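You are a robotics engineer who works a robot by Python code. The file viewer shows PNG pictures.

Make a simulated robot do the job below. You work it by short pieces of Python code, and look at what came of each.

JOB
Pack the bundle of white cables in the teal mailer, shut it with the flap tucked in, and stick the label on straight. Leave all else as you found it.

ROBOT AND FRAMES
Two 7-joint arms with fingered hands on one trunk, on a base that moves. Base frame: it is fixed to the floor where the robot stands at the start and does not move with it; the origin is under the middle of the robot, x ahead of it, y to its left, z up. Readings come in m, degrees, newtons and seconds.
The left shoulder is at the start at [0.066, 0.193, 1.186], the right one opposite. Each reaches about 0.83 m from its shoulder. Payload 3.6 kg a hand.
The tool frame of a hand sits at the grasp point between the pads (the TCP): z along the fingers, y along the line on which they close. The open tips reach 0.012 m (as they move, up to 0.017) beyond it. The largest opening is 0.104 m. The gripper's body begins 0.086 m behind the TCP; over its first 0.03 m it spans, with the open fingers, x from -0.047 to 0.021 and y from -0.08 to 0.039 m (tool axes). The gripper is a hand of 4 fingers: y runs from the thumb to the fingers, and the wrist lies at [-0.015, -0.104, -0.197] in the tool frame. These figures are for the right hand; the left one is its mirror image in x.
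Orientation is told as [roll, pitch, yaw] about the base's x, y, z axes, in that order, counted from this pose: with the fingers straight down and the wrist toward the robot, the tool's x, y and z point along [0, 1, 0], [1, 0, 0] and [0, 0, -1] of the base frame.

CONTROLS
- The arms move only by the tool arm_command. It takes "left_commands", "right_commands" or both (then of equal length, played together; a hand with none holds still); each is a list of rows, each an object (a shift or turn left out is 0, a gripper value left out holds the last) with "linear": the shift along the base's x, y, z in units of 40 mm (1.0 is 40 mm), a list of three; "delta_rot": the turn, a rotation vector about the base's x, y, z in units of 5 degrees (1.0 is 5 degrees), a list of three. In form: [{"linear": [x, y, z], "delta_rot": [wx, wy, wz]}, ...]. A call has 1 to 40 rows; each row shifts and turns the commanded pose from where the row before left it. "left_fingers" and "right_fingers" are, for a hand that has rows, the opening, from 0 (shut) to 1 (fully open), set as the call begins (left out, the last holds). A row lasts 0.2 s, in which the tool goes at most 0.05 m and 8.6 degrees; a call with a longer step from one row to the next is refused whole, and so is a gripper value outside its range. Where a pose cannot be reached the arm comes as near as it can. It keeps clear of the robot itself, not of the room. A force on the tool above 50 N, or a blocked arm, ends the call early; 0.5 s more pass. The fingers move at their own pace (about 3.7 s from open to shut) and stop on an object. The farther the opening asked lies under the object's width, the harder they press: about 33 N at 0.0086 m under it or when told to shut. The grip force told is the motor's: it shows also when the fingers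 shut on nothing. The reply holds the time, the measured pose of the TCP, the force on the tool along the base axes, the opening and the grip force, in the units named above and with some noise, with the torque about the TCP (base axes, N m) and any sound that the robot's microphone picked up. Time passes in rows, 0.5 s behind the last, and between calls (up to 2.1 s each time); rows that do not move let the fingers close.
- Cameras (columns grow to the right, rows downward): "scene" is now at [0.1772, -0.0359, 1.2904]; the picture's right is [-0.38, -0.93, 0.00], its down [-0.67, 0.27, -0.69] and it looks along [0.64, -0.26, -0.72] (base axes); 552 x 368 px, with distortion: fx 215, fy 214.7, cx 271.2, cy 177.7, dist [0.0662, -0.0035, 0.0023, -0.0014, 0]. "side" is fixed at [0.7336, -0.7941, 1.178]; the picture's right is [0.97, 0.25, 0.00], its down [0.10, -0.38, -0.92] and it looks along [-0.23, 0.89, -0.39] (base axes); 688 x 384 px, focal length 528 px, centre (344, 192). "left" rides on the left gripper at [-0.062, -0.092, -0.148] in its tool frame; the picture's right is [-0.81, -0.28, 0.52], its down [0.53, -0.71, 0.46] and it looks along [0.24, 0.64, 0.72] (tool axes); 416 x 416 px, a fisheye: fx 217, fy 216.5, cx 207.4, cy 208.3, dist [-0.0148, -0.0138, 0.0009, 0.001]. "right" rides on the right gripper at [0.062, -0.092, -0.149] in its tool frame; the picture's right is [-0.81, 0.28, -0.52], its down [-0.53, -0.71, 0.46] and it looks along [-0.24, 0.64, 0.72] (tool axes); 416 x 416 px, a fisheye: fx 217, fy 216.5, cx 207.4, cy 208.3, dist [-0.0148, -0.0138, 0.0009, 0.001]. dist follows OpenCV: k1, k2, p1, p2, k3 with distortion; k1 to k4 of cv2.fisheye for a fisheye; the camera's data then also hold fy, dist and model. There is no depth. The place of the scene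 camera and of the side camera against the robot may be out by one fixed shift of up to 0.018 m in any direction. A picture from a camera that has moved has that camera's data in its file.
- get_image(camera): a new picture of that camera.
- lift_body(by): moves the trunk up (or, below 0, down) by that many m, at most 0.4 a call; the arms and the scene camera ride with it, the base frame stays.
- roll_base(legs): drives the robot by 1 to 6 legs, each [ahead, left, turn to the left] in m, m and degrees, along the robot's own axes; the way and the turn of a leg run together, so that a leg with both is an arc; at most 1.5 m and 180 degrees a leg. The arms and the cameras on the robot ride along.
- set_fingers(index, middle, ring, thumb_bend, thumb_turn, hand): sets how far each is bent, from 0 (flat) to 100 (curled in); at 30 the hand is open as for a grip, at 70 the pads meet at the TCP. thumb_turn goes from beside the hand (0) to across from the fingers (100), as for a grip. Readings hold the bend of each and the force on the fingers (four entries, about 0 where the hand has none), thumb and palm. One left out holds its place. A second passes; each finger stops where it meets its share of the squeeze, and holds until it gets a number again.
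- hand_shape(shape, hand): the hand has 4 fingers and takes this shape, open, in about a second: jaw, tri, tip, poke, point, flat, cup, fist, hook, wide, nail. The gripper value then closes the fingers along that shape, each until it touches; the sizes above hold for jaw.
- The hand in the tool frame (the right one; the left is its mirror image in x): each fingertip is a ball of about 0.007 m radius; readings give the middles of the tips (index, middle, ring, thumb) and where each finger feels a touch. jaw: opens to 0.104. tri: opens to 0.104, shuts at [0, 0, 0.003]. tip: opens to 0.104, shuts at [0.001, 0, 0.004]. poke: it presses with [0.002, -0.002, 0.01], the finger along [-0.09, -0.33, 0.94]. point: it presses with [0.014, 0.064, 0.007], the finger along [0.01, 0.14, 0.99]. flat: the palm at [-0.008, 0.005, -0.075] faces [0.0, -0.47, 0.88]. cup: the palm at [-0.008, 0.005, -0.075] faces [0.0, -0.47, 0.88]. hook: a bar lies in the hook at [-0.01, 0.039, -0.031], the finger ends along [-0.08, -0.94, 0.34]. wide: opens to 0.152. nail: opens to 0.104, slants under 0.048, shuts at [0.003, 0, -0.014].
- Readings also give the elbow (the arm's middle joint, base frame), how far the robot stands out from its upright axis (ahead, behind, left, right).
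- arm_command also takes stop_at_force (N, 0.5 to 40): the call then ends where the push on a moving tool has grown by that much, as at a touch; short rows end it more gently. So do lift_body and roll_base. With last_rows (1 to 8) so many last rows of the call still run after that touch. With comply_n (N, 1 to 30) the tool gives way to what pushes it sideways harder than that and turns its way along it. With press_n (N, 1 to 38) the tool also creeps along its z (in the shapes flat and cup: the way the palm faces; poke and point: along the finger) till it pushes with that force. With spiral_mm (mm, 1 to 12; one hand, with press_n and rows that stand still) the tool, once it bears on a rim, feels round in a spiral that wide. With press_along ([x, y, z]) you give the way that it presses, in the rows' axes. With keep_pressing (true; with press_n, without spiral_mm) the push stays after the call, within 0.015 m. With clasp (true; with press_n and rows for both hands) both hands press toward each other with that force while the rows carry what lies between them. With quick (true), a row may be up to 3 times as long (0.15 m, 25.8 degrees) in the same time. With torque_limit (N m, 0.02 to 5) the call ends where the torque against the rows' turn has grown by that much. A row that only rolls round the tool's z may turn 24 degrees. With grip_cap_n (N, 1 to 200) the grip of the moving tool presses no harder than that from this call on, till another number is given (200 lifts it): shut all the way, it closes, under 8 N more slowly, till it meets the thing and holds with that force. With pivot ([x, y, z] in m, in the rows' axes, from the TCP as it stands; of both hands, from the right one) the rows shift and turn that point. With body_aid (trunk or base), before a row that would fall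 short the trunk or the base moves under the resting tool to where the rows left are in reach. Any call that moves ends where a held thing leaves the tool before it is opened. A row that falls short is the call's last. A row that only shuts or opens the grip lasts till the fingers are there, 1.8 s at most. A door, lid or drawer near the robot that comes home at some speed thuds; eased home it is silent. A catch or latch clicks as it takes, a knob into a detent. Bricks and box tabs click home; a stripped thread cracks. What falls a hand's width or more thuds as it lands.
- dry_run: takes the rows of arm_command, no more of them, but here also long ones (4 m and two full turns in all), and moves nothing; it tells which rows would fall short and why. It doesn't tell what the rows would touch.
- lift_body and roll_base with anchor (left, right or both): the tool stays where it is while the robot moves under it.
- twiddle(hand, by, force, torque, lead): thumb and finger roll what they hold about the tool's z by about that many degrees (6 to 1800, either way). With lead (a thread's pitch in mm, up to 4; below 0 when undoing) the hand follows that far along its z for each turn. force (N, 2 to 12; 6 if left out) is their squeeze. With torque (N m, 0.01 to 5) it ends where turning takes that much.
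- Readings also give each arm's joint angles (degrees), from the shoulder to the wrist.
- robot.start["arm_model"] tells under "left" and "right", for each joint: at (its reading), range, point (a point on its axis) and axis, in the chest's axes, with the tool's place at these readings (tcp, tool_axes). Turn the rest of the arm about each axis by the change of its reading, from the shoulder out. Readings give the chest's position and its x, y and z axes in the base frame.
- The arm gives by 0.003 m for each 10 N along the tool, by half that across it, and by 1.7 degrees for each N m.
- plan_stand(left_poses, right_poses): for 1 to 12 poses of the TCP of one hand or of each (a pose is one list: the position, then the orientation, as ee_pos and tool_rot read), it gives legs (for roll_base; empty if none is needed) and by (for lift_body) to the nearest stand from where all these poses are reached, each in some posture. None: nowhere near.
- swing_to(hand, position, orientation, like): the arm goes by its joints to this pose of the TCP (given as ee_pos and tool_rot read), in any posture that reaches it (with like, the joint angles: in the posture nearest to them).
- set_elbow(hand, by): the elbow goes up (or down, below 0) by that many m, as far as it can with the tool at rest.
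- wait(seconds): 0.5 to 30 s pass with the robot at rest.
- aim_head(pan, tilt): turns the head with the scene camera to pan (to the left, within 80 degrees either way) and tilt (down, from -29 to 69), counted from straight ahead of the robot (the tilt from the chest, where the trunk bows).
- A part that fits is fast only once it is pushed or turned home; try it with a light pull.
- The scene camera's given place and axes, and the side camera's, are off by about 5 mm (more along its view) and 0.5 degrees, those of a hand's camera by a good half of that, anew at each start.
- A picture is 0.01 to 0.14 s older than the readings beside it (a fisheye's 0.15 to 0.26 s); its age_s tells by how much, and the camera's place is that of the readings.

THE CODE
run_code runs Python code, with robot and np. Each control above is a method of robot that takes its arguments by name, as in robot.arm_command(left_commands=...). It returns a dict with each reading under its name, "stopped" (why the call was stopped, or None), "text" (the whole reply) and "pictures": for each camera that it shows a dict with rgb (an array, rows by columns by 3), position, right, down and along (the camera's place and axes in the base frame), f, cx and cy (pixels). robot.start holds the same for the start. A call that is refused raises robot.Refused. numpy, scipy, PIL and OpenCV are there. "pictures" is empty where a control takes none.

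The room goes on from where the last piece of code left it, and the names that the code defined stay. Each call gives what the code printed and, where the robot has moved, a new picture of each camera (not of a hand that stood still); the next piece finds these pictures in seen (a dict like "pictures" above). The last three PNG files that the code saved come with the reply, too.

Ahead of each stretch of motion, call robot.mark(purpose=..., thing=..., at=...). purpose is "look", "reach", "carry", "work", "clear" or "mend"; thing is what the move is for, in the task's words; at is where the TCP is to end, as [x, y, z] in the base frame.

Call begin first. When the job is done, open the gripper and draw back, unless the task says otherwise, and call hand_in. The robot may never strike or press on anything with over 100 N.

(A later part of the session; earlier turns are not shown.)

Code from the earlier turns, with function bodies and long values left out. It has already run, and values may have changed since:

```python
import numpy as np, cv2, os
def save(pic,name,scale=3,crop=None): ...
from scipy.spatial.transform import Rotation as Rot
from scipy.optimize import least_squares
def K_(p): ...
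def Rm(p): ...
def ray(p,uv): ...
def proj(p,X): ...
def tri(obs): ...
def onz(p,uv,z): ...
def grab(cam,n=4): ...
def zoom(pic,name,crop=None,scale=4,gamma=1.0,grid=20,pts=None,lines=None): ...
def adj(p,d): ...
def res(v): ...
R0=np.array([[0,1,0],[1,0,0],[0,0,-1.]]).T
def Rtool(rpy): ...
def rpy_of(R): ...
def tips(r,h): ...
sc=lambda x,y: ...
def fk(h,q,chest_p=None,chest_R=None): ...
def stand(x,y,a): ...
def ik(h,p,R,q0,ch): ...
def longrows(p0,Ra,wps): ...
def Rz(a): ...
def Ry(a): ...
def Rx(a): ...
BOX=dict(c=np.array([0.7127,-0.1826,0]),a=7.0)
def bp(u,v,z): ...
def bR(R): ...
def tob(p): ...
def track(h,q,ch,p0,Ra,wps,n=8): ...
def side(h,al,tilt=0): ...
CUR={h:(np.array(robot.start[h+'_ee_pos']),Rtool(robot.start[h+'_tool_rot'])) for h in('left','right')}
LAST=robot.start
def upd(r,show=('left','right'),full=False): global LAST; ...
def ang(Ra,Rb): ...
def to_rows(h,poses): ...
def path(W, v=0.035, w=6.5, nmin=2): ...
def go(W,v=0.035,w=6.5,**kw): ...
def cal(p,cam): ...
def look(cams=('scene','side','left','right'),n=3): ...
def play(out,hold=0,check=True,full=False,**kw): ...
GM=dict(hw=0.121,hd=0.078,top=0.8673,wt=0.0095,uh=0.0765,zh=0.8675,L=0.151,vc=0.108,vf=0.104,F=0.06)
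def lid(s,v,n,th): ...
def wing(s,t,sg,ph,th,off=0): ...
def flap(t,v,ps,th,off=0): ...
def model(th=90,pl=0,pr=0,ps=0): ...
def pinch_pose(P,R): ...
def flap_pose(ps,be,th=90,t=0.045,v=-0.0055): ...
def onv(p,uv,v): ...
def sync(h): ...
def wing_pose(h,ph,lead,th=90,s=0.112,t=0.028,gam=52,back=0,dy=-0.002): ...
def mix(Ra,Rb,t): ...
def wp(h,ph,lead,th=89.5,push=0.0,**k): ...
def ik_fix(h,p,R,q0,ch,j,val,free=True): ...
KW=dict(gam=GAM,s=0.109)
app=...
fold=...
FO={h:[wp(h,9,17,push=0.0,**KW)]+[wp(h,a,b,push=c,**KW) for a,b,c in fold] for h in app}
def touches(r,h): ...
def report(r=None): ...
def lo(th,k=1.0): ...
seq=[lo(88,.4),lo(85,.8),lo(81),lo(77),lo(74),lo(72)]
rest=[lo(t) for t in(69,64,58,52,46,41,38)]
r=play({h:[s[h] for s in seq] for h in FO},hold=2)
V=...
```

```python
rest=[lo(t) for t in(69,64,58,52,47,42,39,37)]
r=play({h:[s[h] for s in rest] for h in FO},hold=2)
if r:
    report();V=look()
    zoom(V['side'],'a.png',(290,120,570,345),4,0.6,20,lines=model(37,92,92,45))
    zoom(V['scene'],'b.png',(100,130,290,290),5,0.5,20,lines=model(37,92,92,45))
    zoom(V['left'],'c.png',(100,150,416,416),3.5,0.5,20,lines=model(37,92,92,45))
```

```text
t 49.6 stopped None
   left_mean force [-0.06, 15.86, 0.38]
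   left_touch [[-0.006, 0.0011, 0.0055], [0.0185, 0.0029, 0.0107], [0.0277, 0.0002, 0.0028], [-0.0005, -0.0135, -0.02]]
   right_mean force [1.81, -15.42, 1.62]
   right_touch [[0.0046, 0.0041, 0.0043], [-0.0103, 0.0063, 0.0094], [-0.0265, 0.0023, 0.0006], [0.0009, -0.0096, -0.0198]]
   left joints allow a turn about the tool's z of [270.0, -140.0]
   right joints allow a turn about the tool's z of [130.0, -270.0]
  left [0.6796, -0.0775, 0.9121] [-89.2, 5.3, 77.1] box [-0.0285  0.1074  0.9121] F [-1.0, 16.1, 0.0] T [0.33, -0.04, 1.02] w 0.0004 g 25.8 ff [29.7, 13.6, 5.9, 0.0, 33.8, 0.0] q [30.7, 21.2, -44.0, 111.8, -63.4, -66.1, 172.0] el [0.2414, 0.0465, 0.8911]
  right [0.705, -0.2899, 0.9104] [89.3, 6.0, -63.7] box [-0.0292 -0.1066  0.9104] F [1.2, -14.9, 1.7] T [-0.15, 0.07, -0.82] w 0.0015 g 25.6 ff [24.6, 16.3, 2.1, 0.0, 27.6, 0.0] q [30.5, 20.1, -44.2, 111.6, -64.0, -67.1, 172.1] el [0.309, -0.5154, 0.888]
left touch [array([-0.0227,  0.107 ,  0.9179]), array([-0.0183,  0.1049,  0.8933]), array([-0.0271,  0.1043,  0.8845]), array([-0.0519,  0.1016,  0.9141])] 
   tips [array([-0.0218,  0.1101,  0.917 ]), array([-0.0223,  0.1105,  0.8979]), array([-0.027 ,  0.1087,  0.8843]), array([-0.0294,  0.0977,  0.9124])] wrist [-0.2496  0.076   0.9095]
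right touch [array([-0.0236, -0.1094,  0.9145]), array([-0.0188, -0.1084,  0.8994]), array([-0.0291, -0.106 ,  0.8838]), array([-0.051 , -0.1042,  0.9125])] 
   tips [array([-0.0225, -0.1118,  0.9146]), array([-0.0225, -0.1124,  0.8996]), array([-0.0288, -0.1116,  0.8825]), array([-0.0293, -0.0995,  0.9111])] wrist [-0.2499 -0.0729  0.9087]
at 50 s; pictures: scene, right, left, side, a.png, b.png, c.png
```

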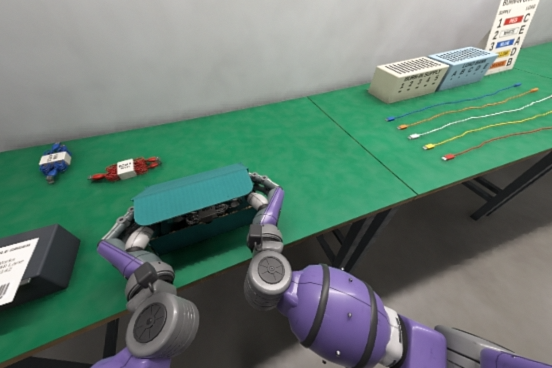

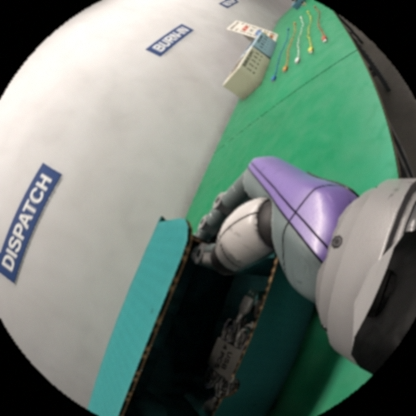

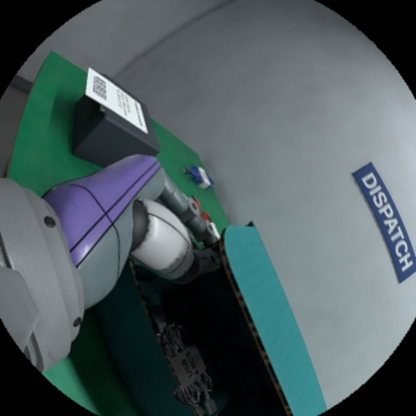

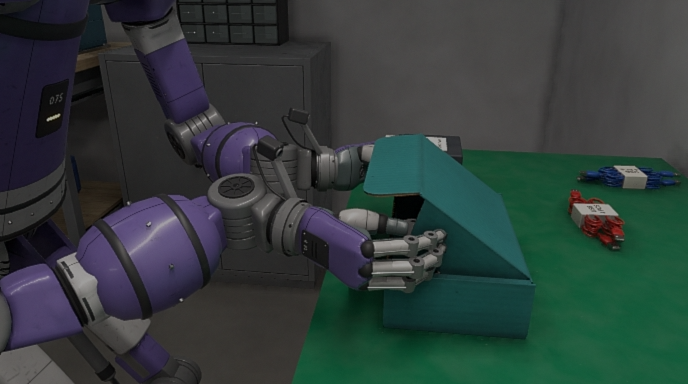

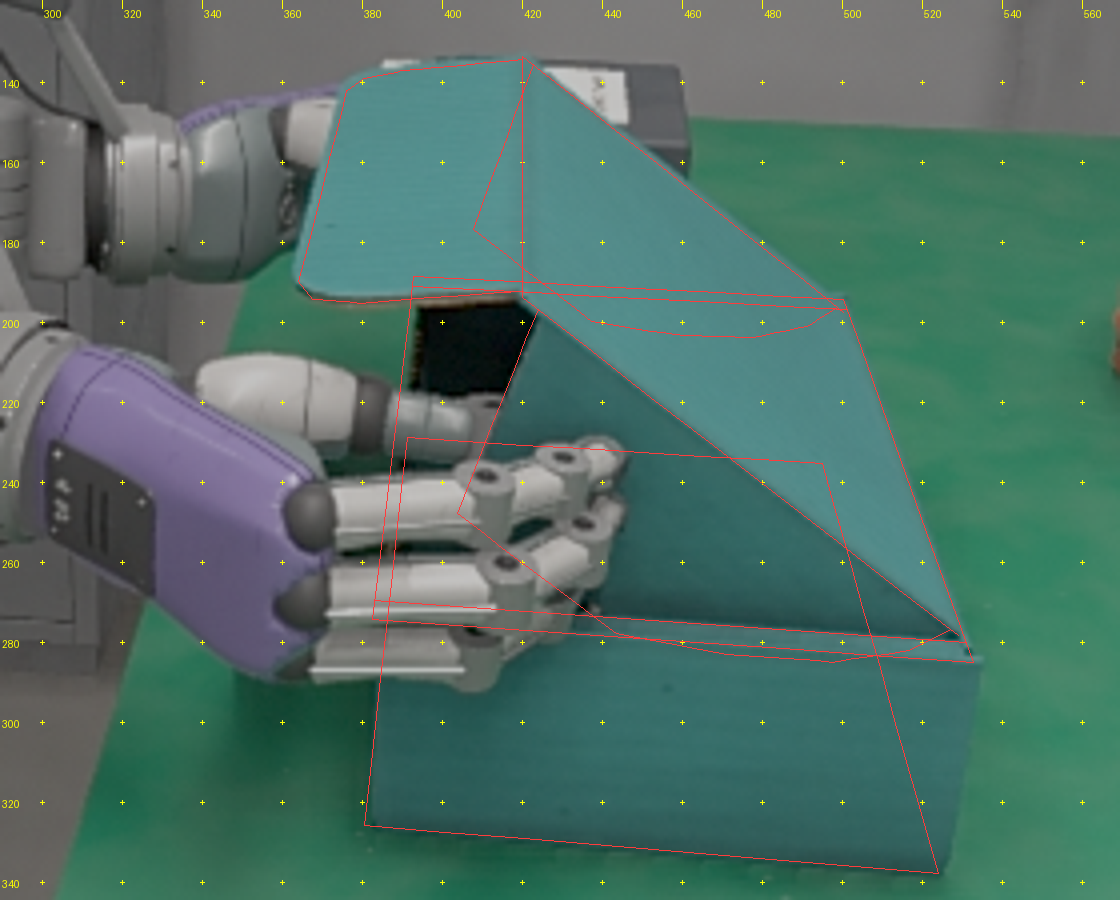

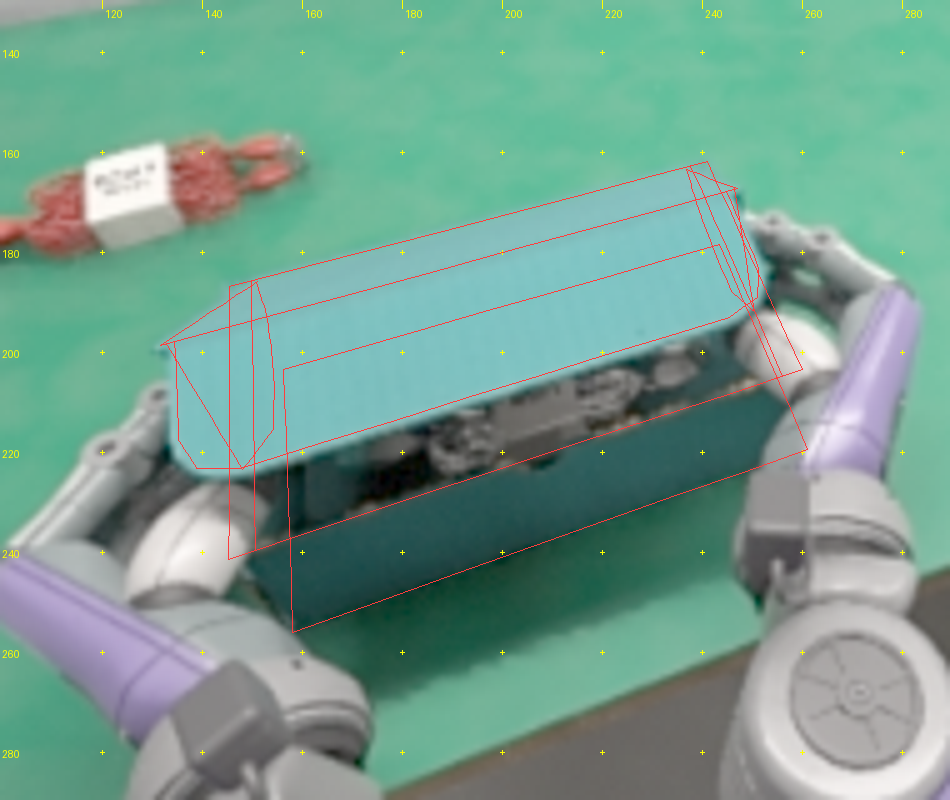

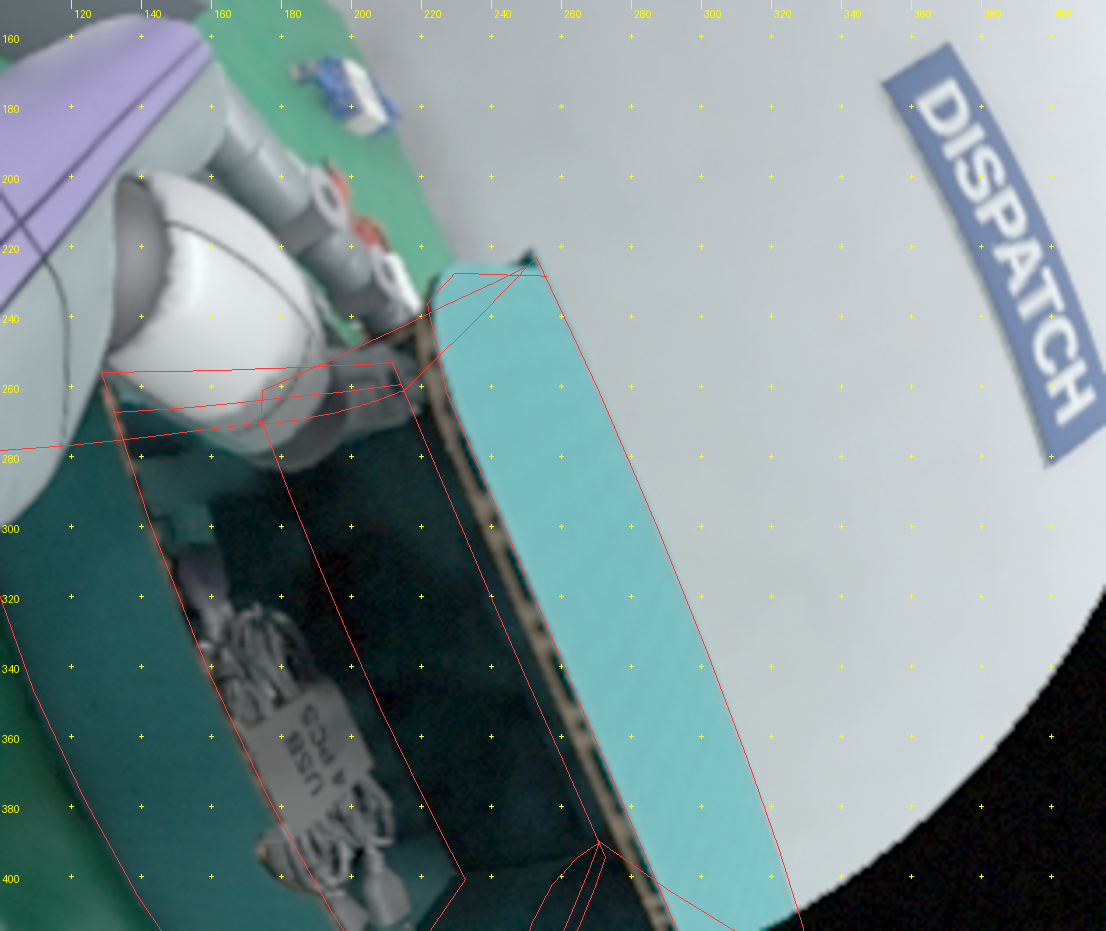

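```python
for h in FO: CUR[h]=rest[-1][h]
EL=wp('left',88,-22,37,-0.0005,**KW);ER=wp('right',88,-22,37,0.002,**KW)
r=play({'left':[((CUR['left'][0]+EL[0])/2,mix(CUR['left'][1],EL[1],.5)),EL],'right':[((CUR['right'][0]+ER[0])/2,mix(CUR['right'][1],ER[1],.5)),ER]},hold=2)
CL={'right':np.array([[0.006,0.007,0.004],[-0.011,0.007,0.004],[-0.027,0.008,0],[0,-0.008,0.003]])}
CL['left']=CL['right']*[-1,1,1]
def contact_pose(h,P,nrm,R,gap=0.0,rad=0.007):
    T=CL[h]@R.T; i=np.argmin(T@nrm); return (np.array(P)+nrm*(rad+gap)-T[i],R),i
def lid_n(th): return lid(0,0,-1,th)-lid(0,0,0,th)
Rl=bR(Rz(60)@Ry(-15)@R0)
def on_lid(th,gap=0,s=0.07,v=-0.035,R=None): 
    return contact_pose('right',lid(s,v,-0.0025,th),lid_n(th),Rl if R is None else R,gap)[0]
print(contact_pose('right',lid(.07,-.035,-0.0025,37),lid_n(37),Rl)[1],tob(on_lid(37)[0]),ang(ER[1],Rl))
WR=[(bp(-0.072,-0.118,0.912),mix(ER[1],Rl,0.03)),(bp(-0.075,-0.17,0.925),mix(ER[1],Rl,0.2)),(bp(-0.02,-0.175,0.975),mix(ER[1],Rl,0.6)),(bp(0.03,-0.085,0.965),Rl),on_lid(37,0.012),on_lid(37,0.0)]
CUR['right']=ER;CUR['left']=EL
PRp=path({'right':WR},v=0.03)
print(len(PRp['right']),robot.dry_run(right_commands=to_rows('right',PRp['right']+[on_lid(t) for t in(30,20,10,0)]))['text'])
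```

```text
t 50.5 stopped None
   left_mean force [0.89, 6.67, 0.18]
   left_touch [[-0.0059, -0.0003, 0.0058], [0.0022, 0.0022, 0.0096], [0.0265, -0.0012, 0.0022], [-0.0011, -0.0138, -0.0212]]
   right_mean force [0.26, -6.7, 3.43]
   right_touch [[0.0052, 0.0036, 0.0051], [-0.0084, 0.0053, 0.009], [-0.0267, 0.0015, 0.0015], [0.0008, -0.0097, -0.0205]]
   left joints allow a turn about the tool's z of [270.0, -140.0]
   right joints allow a turn about the tool's z of [140.0, -270.0]
  left [0.678, -0.0722, 0.9118] [-87.0, -0.2, 73.7] box [-0.0295  0.1128  0.9118] F [-0.6, 7.5, -0.8] T [0.09, -0.07, 0.9] w 0.0013 g 25.7 ff [23.7, 14.8, 3.8, 0.0, 33.9, 0.1] q [28.5, 23.0, -41.3, 113.1, -63.8, -60.6, 166.9] el [0.2293, 0.0549, 0.8915]
  right [0.7041, -0.2943, 0.9119] [86.9, -0.6, -59.9] box [-0.0306 -0.1108  0.9119] F [-0.5, -6.9, 2.9] T [-0.07, 0.03, -0.66] w 0.0015 g 26.2 ff [20.8, 12.1, 1.3, 0.0, 27.7, 0.0] q [28.9, 22.9, -42.1, 112.9, -64.5, -61.4, 167.0] el [0.3038, -0.5305, 0.888]
3 [ 0.0298 -0.029   0.9222] 132.22284773372698
25 every row is in reach
right fingertips at the last pose, as now bent (base frame): [[0.731, -0.194, 0.879], [0.746, -0.199, 0.879], [0.76, -0.208, 0.883], [0.731, -0.208, 0.876]]
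at 51 s; pictures: scene, right, left, side
```

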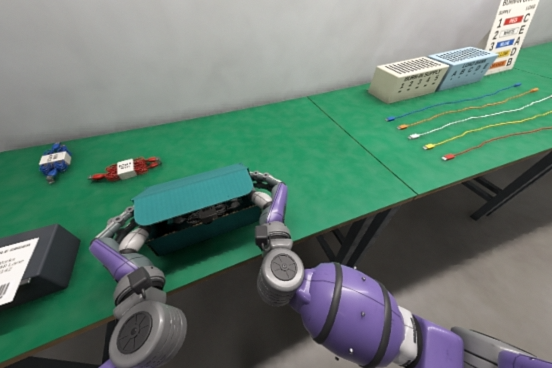

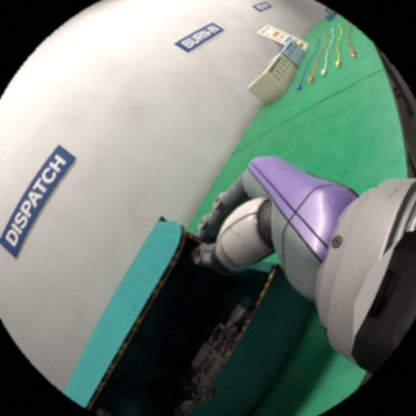

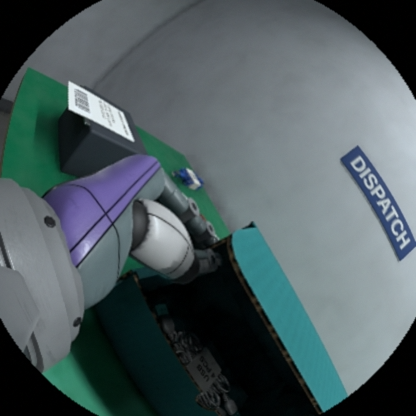

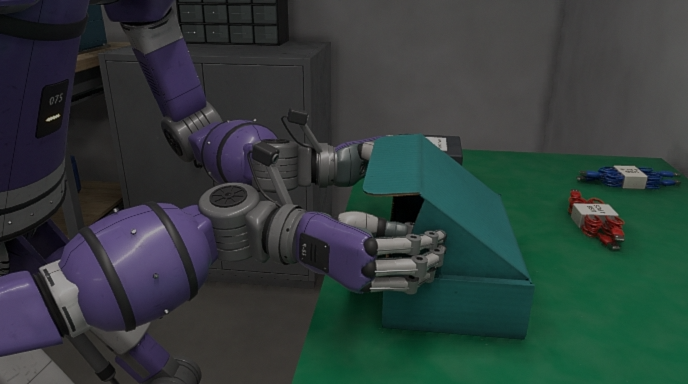

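```python
robot.mark(purpose='clear',thing='right wing of the teal mailer',at=WR[1][0].tolist())
vv=bR(np.array([0,1.,0]));uu=bR(np.array([1.,0,0]))
r=play({'left':[(EL[0]+vv*0.002,EL[1]),(EL[0]+vv*0.0035,EL[1])],'right':[(ER[0]-vv*0.002,ER[1]),(ER[0]-vv*0.003,ER[1])]},hold=2,right_fingers=0.22)
report();V=look()
zoom(V['side'],'a.png',(290,120,570,345),4,0.6,20,lines=model(37,88,88,45))
zoom(V['scene'],'b.png',(100,130,290,290),5,0.5,20,lines=model(37,88,88,45))
```

```text
t 51.8 stopped None
   left_mean force [1.49, 1.41, 1.6]
   left_touch [[-0.006, -0.0005, 0.0049], [0.0068, -0.0013, 0.0057], [0.0277, -0.0016, 0.0019], [-0.0016, -0.0061, 0.0011]]
   right_mean force [-0.77, -0.65, 0.32]
   left joints allow a turn about the tool's z of [270.0, -140.0]
   right joints allow a turn about the tool's z of [140.0, -270.0]
  left [0.6787, -0.0735, 0.911] [-87.2, -0.1, 72.1] box [-0.029   0.1114  0.911 ] F [1.4, 1.5, 3.0] T [0.04, -0.13, 0.22] w 0.0 g 25.9 ff [15.6, 8.1, 2.0, 0.0, 24.4, 0.0] q [26.4, 21.6, -38.2, 113.2, -64.2, -56.0, 165.9] el [0.2179, 0.0519, 0.8895]
  right [0.7043, -0.2931, 0.9089] [86.7, -0.5, -58.1] box [-0.0303 -0.1097  0.9089] F [0.5, -0.7, -0.6] T [0.03, 0.02, 0.0] w 0.028 g 0.0 ff [0.0, 0.0, 0.0, 0.0, 0.1, 0.1] q [28.7, 23.8, -42.2, 112.8, -63.8, -59.7, 167.6] el [0.3019, -0.5361, 0.8929]
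left touch [array([-0.0245,  0.1088,  0.9168]), array([-0.0246,  0.108 ,  0.9039]), array([-0.0291,  0.1098,  0.8832]), array([-0.0305,  0.1054,  0.9125])] 
   tips [array([-0.024 ,  0.1113,  0.9176]), array([-0.0254,  0.1132,  0.9015]), array([-0.0287,  0.1144,  0.8838]), array([-0.0296,  0.1013,  0.912 ])] wrist [-0.2519  0.1003  0.9055]
right touch [] 
   tips [array([-0.0182, -0.1287,  0.9144]), array([-0.0183, -0.1276,  0.8977]), array([-0.0233, -0.1267,  0.8815]), array([-0.0362, -0.0896,  0.9088])] wrist [-0.2533 -0.0985  0.9044]
at 52 s; pictures: scene, right, side, a.png, b.png
```

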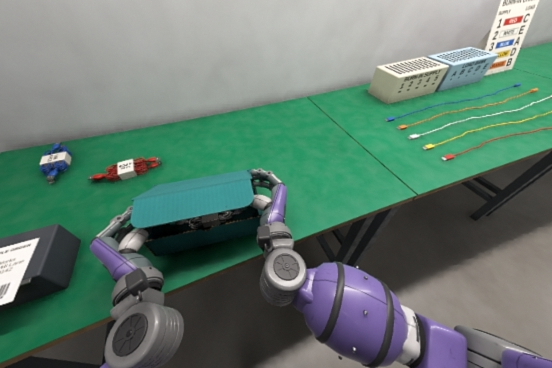

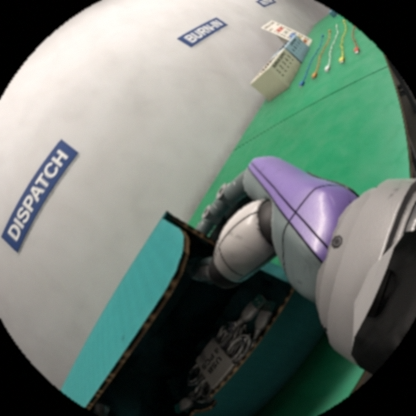

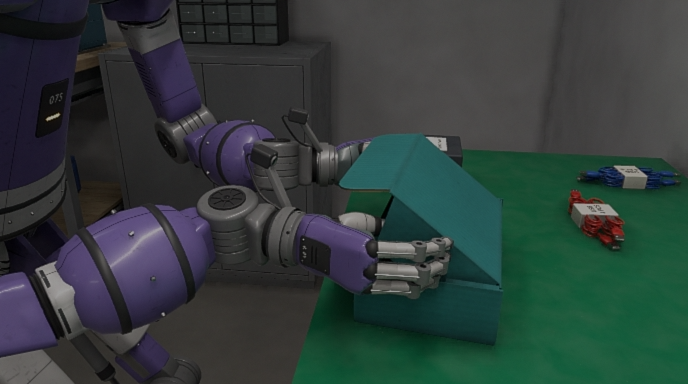

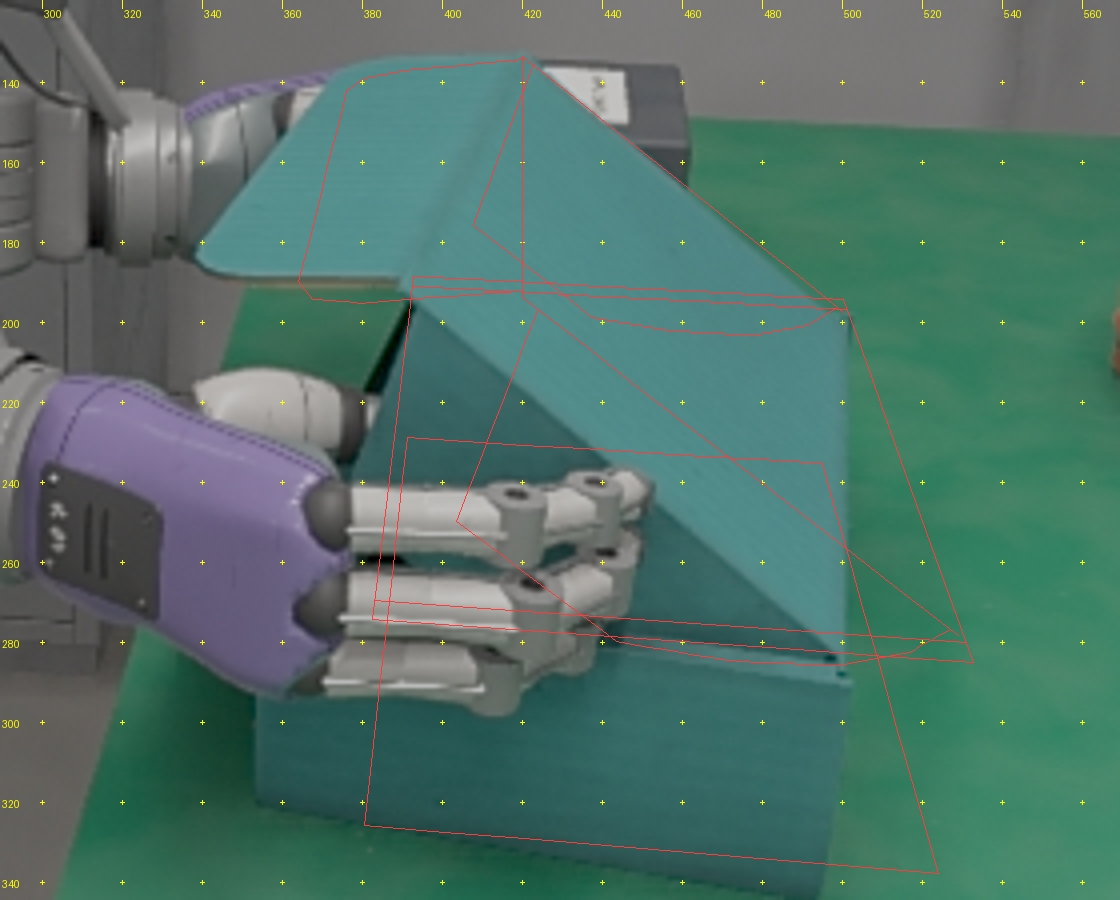

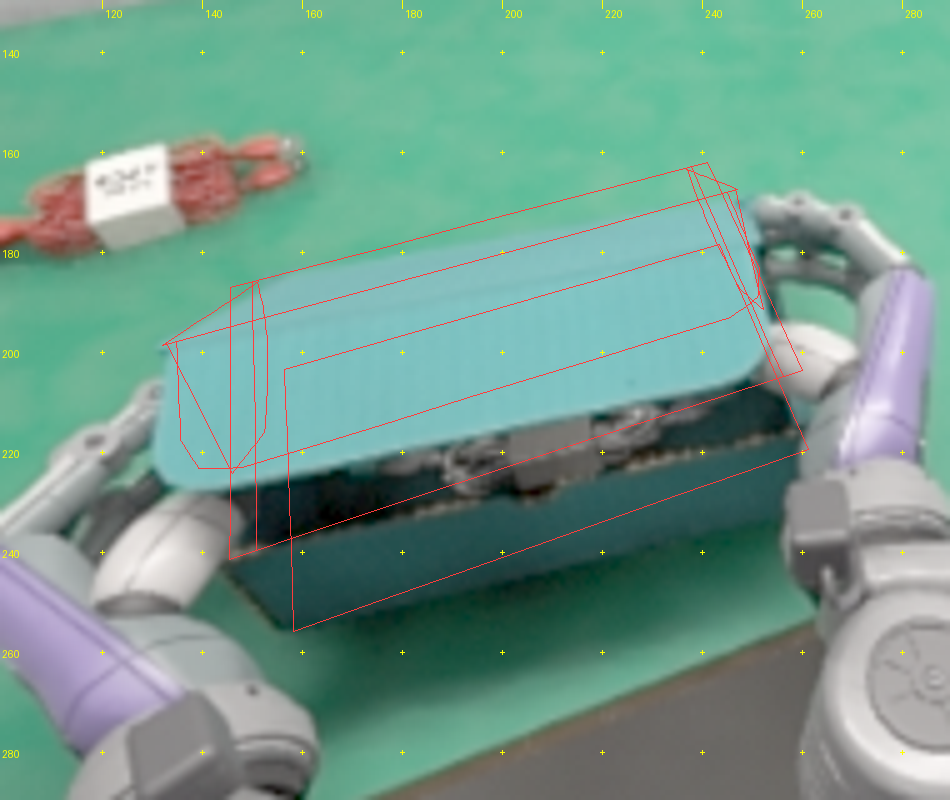

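```python
ST=dict(th=37.,ps=45.)
def mpt(n,th,ps):
    g=GM
    if n[0] in'FB' and len(n)==3: return bp((1 if n[0]=='B' else -1)*g['hd'],(1 if n[1]=='L' else -1)*g['hw'],g['top'] if n[2]=='T' else 0.80)
    if n=='notch': return bp(-g['hd']+0.0015,0,g['top']-0.007)
    if n in('cL','cR'): return lid(g['L'],(1 if n[1]=='L' else -1)*(g['vc']+0.001),0,th)
def fitbox(obs,free=('th',)):
    c0=BOX['c'].copy();a0=BOX['a']
    def f(x):
        BOX['c']=c0+[x[0]/1000,x[1]/1000,0];BOX['a']=a0+x[2]; th=ST['th']+x[3]
        return np.r_[np.concatenate([proj(p,mpt(n,th,ST['ps']))-uv for p,n,uv in obs]),x[3]*0.01]
    s=least_squares(f,np.zeros(4),diff_step=None);r=f(s.x);ST['th']+=s.x[3];print(BOX,ST,r.round(1))
def zc(crop,scale): return lambda x,y:(x/scale+crop[0]-.5,y/scale+crop[1]-.5)
a=zc((290,120),4);b=zc((100,130),5)
fitbox([(V['side'],'BRT',a(852,682)),(V['side'],'FRB',a(255,802)),(V['side'],'cR',a(403,290)),(V['side'],'cL',a(524,54)),(V['scene'],'FLB',b(292,631)),(V['scene'],'notch',b(538,497)),(V['scene'],'cL',b(160,348))])
report()
zoom(V['side'],'a.png',(290,120,570,360),4,0.6,20,lines=model(ST['th'],88,88,45))
zoom(V['right'],'b.png',(30,150,330,416),3.5,0.5,20,lines=model(ST['th'],88,88,45))
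zoom(V['left'],'c.png',(100,150,416,416),3.5,0.5,20,lines=model(ST['th'],88,88,45))
```

```text
{'c': array([ 0.7059, -0.1881,  0.    ]), 'a': np.float64(-0.852446236128956)} {'th': np.float64(37.14700225572099), 'ps': 45.0} [-0.3  0.9  0.1  0.2  0.4 -0.  -0.6  0.2 -1.6  0.3 -0.  -0.6  0.3 -0.4  0. ]
left touch [array([-0.0241,  0.1122,  0.9168]), array([-0.0242,  0.1114,  0.9039]), array([-0.0289,  0.1125,  0.8832]), array([-0.0296,  0.108 ,  0.9125])] 
   tips [array([-0.024 ,  0.1147,  0.9176]), array([-0.0257,  0.1164,  0.9015]), array([-0.0291,  0.1171,  0.8838]), array([-0.0282,  0.104 ,  0.912 ])] wrist [-0.2482  0.0726  0.9055]
right touch [] 
   tips [array([ 0.0146, -0.1222,  0.9144]), array([ 0.0143, -0.1211,  0.8977]), array([ 0.0092, -0.121 ,  0.8815]), array([-0.0087, -0.0859,  0.9088])] wrist [-0.2225 -0.1245  0.9044]
at 52 s; pictures: a.png, b.png, c.png
```

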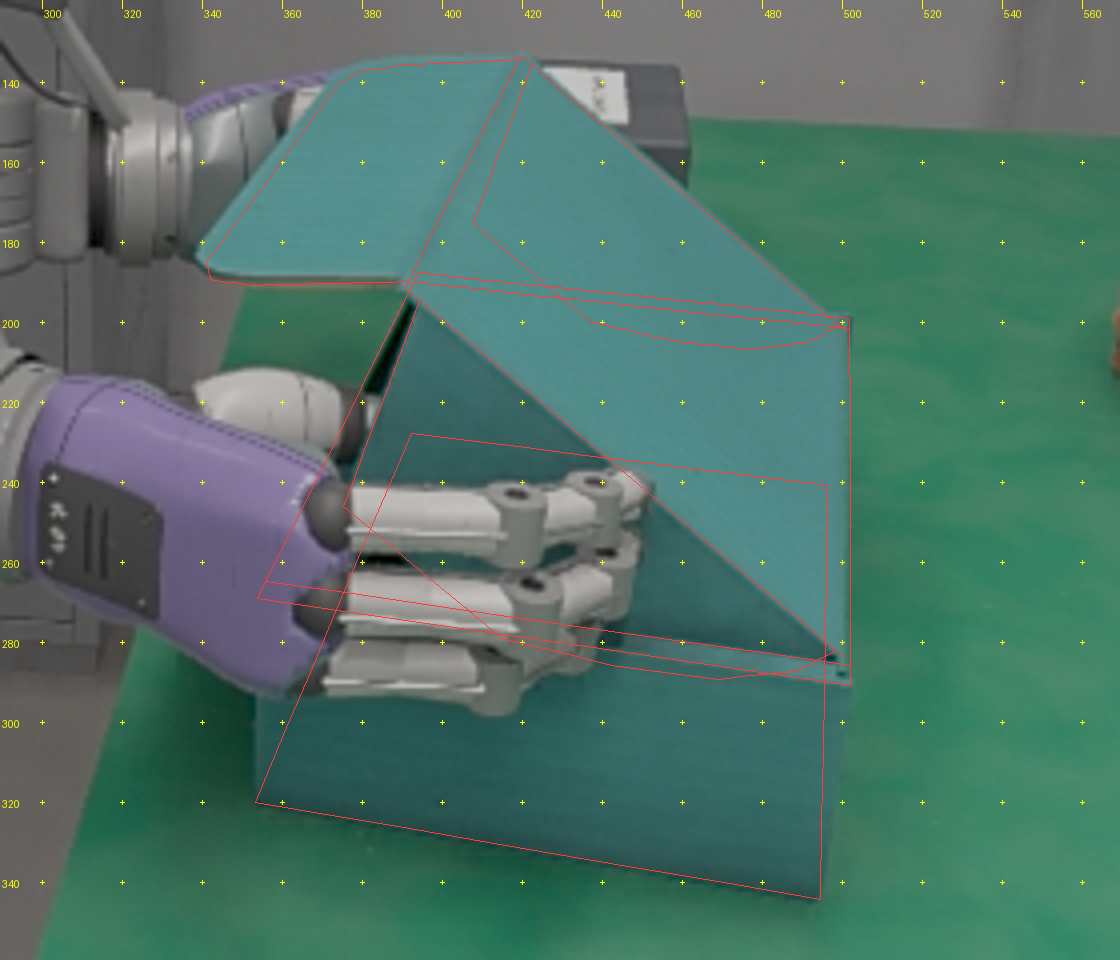

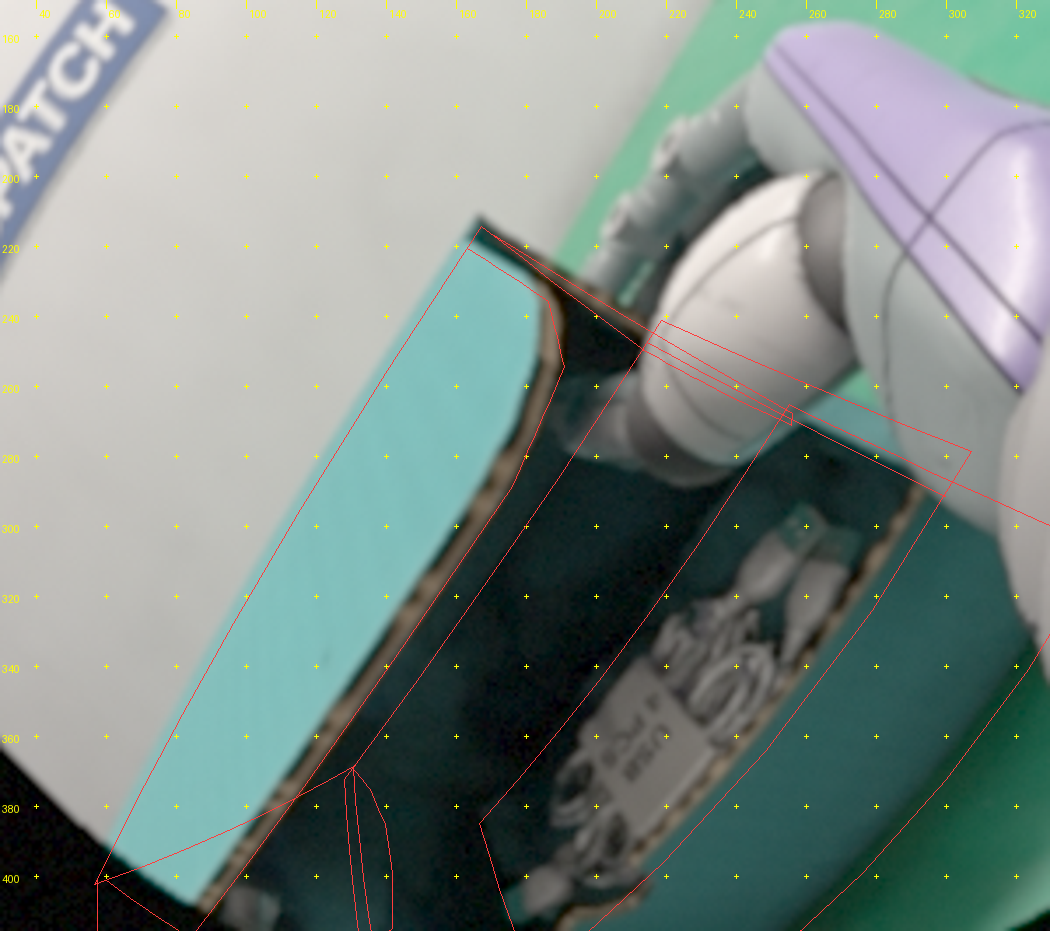

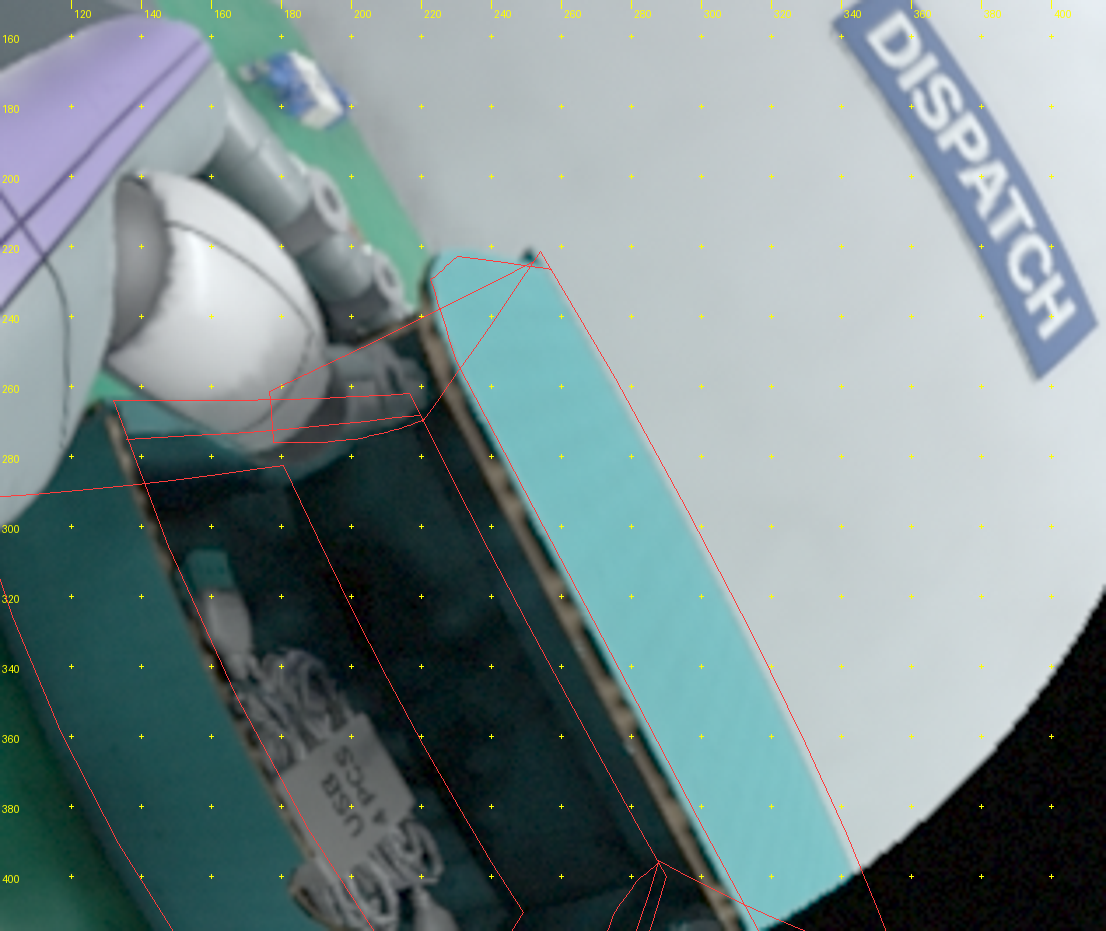

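```python
print(sync('right'))
FT=np.array(LAST['right_fingertips']);print(FT)
CL['right']=np.array([[0.0062,0.0205,0.004],[-0.0105,0.0205,0.004],[-0.0272,0.021,0],[0,-0.0222,0.0028]])
d=CL['right'][0]-CL['right'][3];d/=np.linalg.norm(d)
Rb=Ry(-15)@Rz(90)@R0
w=Rb@d; ax=np.cross(w,[0,1,0]); Rl=bR(Rot.from_rotvec(ax/np.linalg.norm(ax)*np.arcsin(np.linalg.norm(ax))).as_matrix()@Rb)
def on_lid(th,gap=0,s=0.07,v=-0.042,R=None):
    R=Rl if R is None else R
    return (lid(s,v,-0.0025-0.0065-gap,th)-R@CL['right'][3],R)
p,R=CUR['right'];print(tob(p),rpy_of(Rl),ang(R,Rl),tob(on_lid(37)[0]))
WR=[(bp(-0.068,-0.109,0.911),mix(R,Rl,0.03)),(bp(-0.075,-0.165,0.922),mix(R,Rl,0.17)),(bp(-0.025,-0.18,0.975),mix(R,Rl,0.55)),(bp(0.025,-0.09,0.975),mix(R,Rl,0.95)),on_lid(37,0.016),on_lid(37,0.001)]
PRp=path({'right':WR},v=0.03,w=7.5)
t=robot.dry_run(right_commands=to_rows('right',PRp['right']+[on_lid(t) for t in(30,20,10,0)]))['text'];print(len(PRp['right']),t)
ch=(np.array(LAST['chest position']),np.array(LAST['chest axes']).T)
track('right',np.array(LAST['right_joint angles']),ch,p,R,WR,n=5)
for q,Rq in PRp['right'][::2]: print([tob(q+Rq@x).round(3).tolist() for x in (CL['right'][3],CL['right'][2],[0,-0.05,-0.07],[0.062,-0.092,-0.149],[-0.015,-0.104,-0.197])])
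```

```text
[-0.0011  0.001   0.0009]
[[ 0.0055  0.0224  0.0027]
 [-0.0112  0.0212  0.004 ]
 [-0.0276  0.0182  0.0008]
 [ 0.0003 -0.0207  0.0031]]
[-0.0012 -0.1041  0.9098] [-14.7569  -3.6711  81.5729] 151.68866239776904 [ 0.0282 -0.0201  0.9209]
26 every row is in reach
right fingertips at the last pose, as now bent (base frame): [[0.713, -0.186, 0.877], [0.73, -0.191, 0.881], [0.743, -0.195, 0.888], [0.713, -0.229, 0.876]]
   right [ 20.  29. -45. 122. -71. -62. 167.] err 0.0 elbow [ 0.26 -0.57  0.9 ] wrist [ 0.41 -0.32  0.9 ]
   right [ 16.  53. -41. 128. -70. -52. 169.] err 0.0 elbow [ 0.27 -0.67  0.98] wrist [ 0.42 -0.43  0.92]
   right [ 47.  79. -45. 123. -57.  -6. 149.] err 0.0 elbow [ 0.34 -0.73  1.12] wrist [ 0.54 -0.53  1.04]
   right [ 145.   42. -137.  103.  -48.   15.  134.] err 0.0 elbow [ 0.5  -0.6   1.29] wrist [ 0.67 -0.4   1.15]
   right [ 140.   25. -138.   93.  -49.   12.  137.] err 0.0 elbow [ 0.54 -0.51  1.28] wrist [ 0.69 -0.32  1.12]
   right [ 140.   24. -140.   95.  -49.    8.  138.] err 0.0 elbow [ 0.55 -0.51  1.28] wrist [ 0.68 -0.32  1.11]
[[-0.031, -0.085, 0.909], [-0.011, -0.124, 0.883], [-0.107, -0.101, 0.913], [-0.194, -0.106, 0.979], [-0.244, -0.126, 0.905]]
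[[-0.08, -0.091, 0.909], [-0.057, -0.131, 0.886], [-0.155, -0.112, 0.913], [-0.242, -0.117, 0.978], [-0.29, -0.145, 0.904]]
[[-0.088, -0.139, 0.912], [-0.058, -0.179, 0.899], [-0.159, -0.17, 0.918], [-0.249, -0.177, 0.979], [-0.287, -0.225, 0.912]]
[[-0.088, -0.157, 0.92], [-0.052, -0.193, 0.916], [-0.154, -0.197, 0.929], [-0.245, -0.206, 0.988], [-0.271, -0.272, 0.93]]
[[-0.077, -0.167, 0.935], [-0.036, -0.197, 0.939], [-0.137, -0.215, 0.949], [-0.23, -0.226, 1.005], [-0.242, -0.305, 0.961]]
[[-0.061, -0.176, 0.95], [-0.016, -0.198, 0.961], [-0.114, -0.229, 0.972], [-0.208, -0.243, 1.026], [-0.205, -0.331, 0.998]]
[[-0.044, -0.183, 0.959], [0.003, -0.195, 0.976], [-0.09, -0.238, 0.989], [-0.184, -0.257, 1.042], [-0.166, -0.346, 1.032]]
[[-0.03, -0.184, 0.96], [0.017, -0.185, 0.98], [-0.069, -0.239, 0.999], [-0.162, -0.262, 1.051], [-0.131, -0.347, 1.06]]
[[-0.015, -0.172, 0.961], [0.03, -0.162, 0.983], [-0.048, -0.224, 1.009], [-0.139, -0.251, 1.062], [-0.097, -0.327, 1.089]]
[[0.001, -0.151, 0.964], [0.042, -0.129, 0.984], [-0.028, -0.197, 1.02], [-0.117, -0.227, 1.074], [-0.066, -0.289, 1.117]]
[[0.015, -0.123, 0.967], [0.052, -0.092, 0.984], [-0.009, -0.161, 1.031], [-0.097, -0.194, 1.086], [-0.039, -0.238, 1.142]]
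[[0.029, -0.077, 0.959], [0.062, -0.041, 0.973], [0.006, -0.11, 1.026], [-0.08, -0.144, 1.083], [-0.021, -0.175, 1.146]]
[[0.034, -0.042, 0.926], [0.065, -0.003, 0.939], [0.012, -0.071, 0.995], [-0.074, -0.106, 1.052], [-0.014, -0.131, 1.118]]
at 52 s; pictures: scene, side
```

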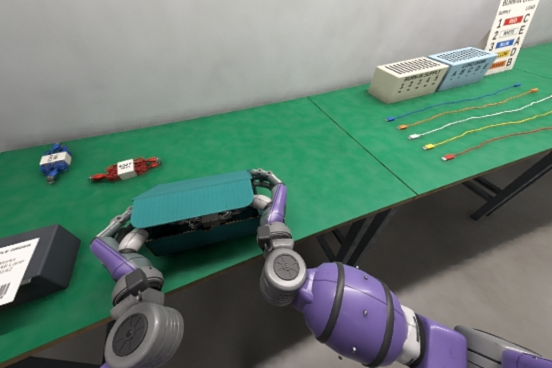

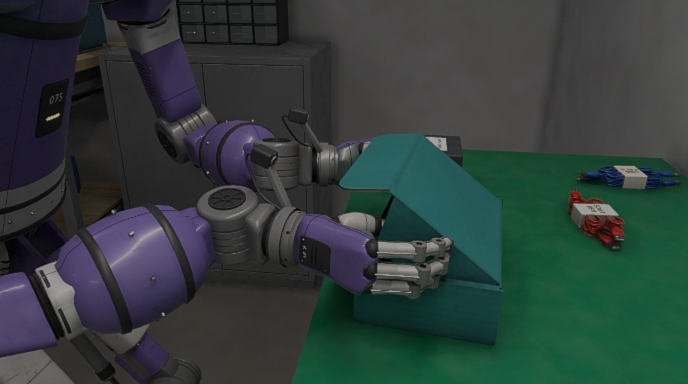

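```python
for Rm_ in (bR(Rz(0)@Rx(15)@Ry(-30)@R0),bR(Rz(10)@Rx(25)@Ry(-25)@R0),bR(Rz(5)@Rx(20)@Ry(-10)@R0)):
    print(ang(R,Rm_),ang(Rm_,Rl))
    WR=[(bp(-0.068,-0.109,0.911),mix(R,Rm_,0.06)),(bp(-0.075,-0.16,0.92),mix(R,Rm_,0.3)),(bp(-0.03,-0.17,0.97),Rm_),(bp(0.025,-0.085,0.98),mix(Rm_,Rl,0.8)),on_lid(37,0.016),on_lid(37,0.001)]
    track('right',np.array(LAST['right_joint angles']),ch,p,R,WR,n=5)
```

```text
76.52146564254095 89.03722035239157
   right [ 20.  28. -45. 123. -68. -64. 163.] err 0.0 elbow [ 0.26 -0.56  0.9 ] wrist [ 0.41 -0.32  0.91]
   right [ 18.  45. -42. 134. -55. -64. 149.] err 0.0 elbow [ 0.27 -0.64  0.95] wrist [ 0.41 -0.39  0.95]
   right [ 53.  57. -47. 142.  -3. -77.  86.] err 0.0 elbow [ 0.39 -0.67  1.03] wrist [ 0.48 -0.4   1.08]
   right [ 90.  50. -63. 110.  67. -52.  -5.] err 0.0 elbow [ 0.48 -0.63  1.1 ] wrist [ 0.64 -0.39  1.15]
   right [ 93.  35. -69.  93.  74. -55. -26.] err 0.0 elbow [ 0.53 -0.56  1.09] wrist [ 0.69 -0.32  1.12]
   right [ 92.  36. -69.  95.  72. -54. -25.] err 0.0 elbow [ 0.52 -0.56  1.08] wrist [ 0.68 -0.32  1.11]
73.97644350540028 84.39495561962315
   right [ 20.  29. -45. 123. -68. -63. 165.] err 0.0 elbow [ 0.26 -0.57  0.9 ] wrist [ 0.41 -0.32  0.91]
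   right [ 18.  49. -41. 133. -55. -58. 155.] err 0.0 elbow [ 0.27 -0.66  0.97] wrist [ 0.41 -0.4   0.94]
   right [ 57.  71. -49. 137.  11. -50.  94.] err 0.0 elbow [ 0.37 -0.71  1.09] wrist [ 0.51 -0.46  1.09]
   right [ 95.  51. -69. 107.  75. -48.  -9.] err 0.0 elbow [ 0.49 -0.63  1.12] wrist [ 0.66 -0.4   1.15]
   right [ 97.  36. -74.  93.  77. -52. -25.] err 0.0 elbow [ 0.53 -0.56  1.1 ] wrist [ 0.69 -0.32  1.12]
   right [ 96.  37. -75.  95.  75. -51. -23.] err 0.0 elbow [ 0.53 -0.56  1.1 ] wrist [ 0.68 -0.32  1.11]
82.83149754565817 83.3196829710339
   right [ 20.  29. -45. 124. -67. -63. 163.] err 0.0 elbow [ 0.26 -0.57  0.9 ] wrist [ 0.41 -0.32  0.91]
   right [ 19.  52. -41. 136. -47. -59. 151.] err 0.0 elbow [ 0.28 -0.66  0.98] wrist [ 0.42 -0.41  0.96]
   right [ 69.  66. -48. 133.  38. -64.  77.] err 0.0 elbow [ 0.4  -0.69  1.09] wrist [ 0.54 -0.44  1.13]
   right [ 90.  47. -60. 106.  73. -57.  -9.] err 0.0 elbow [ 0.49 -0.62  1.1 ] wrist [ 0.66 -0.39  1.16]
   right [ 91.  34. -66.  93.  73. -57. -27.] err 0.0 elbow [ 0.53 -0.55  1.08] wrist [ 0.69 -0.32  1.12]
   right [ 90.  35. -67.  95.  71. -56. -25.] err 0.0 elbow [ 0.52 -0.56  1.08] wrist [ 0.68 -0.32  1.11]
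at 52 s; pictures: none, as the robot has not moved
```

```python
Rm_=bR(Rz(10)@Rx(22)@Ry(-22)@R0)
WR=[(bp(-0.068,-0.109,0.911),mix(R,Rm_,0.06)),(bp(-0.075,-0.16,0.92),mix(R,Rm_,0.28)),(bp(-0.02,-0.165,0.965),Rm_),(bp(0.027,-0.08,0.978),mix(Rm_,Rl,0.85)),on_lid(37,0.016),on_lid(37,0.001)]
PRp=path({'right':WR},v=0.03,w=7.5)
t=robot.dry_run(right_commands=to_rows('right',PRp['right']+[on_lid(t) for t in(30,20,10,0)]))['text'];print(len(PRp['right']),t)
if 'fall short' not in t:
    robot.mark(purpose='reach',thing='lid of the teal mailer',at=on_lid(37)[0].tolist())
    r=play(PRp,hold=2); report();V=look()
    zoom(V['side'],'a.png',(290,60,570,360),3.5,0.6,20,lines=model(ST['th'],88,88,45),pts=tips(LAST,'right'))
```

```text
26 every row is in reach
right fingertips at the last pose, as now bent (base frame): [[0.714, -0.186, 0.878], [0.73, -0.191, 0.881], [0.744, -0.195, 0.889], [0.713, -0.229, 0.876]]
t 57.7 stopped None
   left_mean force [-0.22, 0.27, 1.6]
   left_touch [[-0.0067, -0.0018, 0.0046], [0.0077, -0.0021, 0.0043], [0.0272, -0.0022, 0.0013], [-0.0008, -0.005, 0.0019]]
   right_mean force [-0.17, -0.03, -0.17]
   right joints allow a turn about the tool's z of [120.0, -150.0]
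  right [0.7343, -0.2087, 0.9227] [-14.5, -3.5, 81.5] box [ 0.0287 -0.0202  0.9227] F [0.7, -0.1, -0.7] T [0.03, 0.0, 0.03] w 0.0237 g 0.0 ff [0.0, 0.0, 0.0, 0.0, 0.0, 0.1] q [96.3, 36.4, -75.3, 95.3, 74.8, -50.9, -23.0] el [0.5274, -0.5634, 1.0997]
left touch [array([-0.0255,  0.1099,  0.917 ]), array([-0.0267,  0.11  ,  0.9027]), array([-0.0306,  0.1112,  0.8834]), array([-0.0294,  0.1078,  0.9113])] 
   tips [array([-0.0256,  0.1138,  0.9177]), array([-0.0265,  0.1154,  0.9011]), array([-0.03  ,  0.1162,  0.8834]), array([-0.0291,  0.103 ,  0.9116])] wrist [-0.2494  0.0736  0.9063]
right touch [] 
   tips [array([ 0.0263, -0.0008,  0.9181]), array([ 0.0419, -0.0026,  0.9223]), array([ 0.0566, -0.006 ,  0.9306]), array([ 0.0268, -0.0397,  0.9191])] wrist [-0.0212 -0.1302  1.1105]
at 58 s; pictures: scene, right, side, a.png
```

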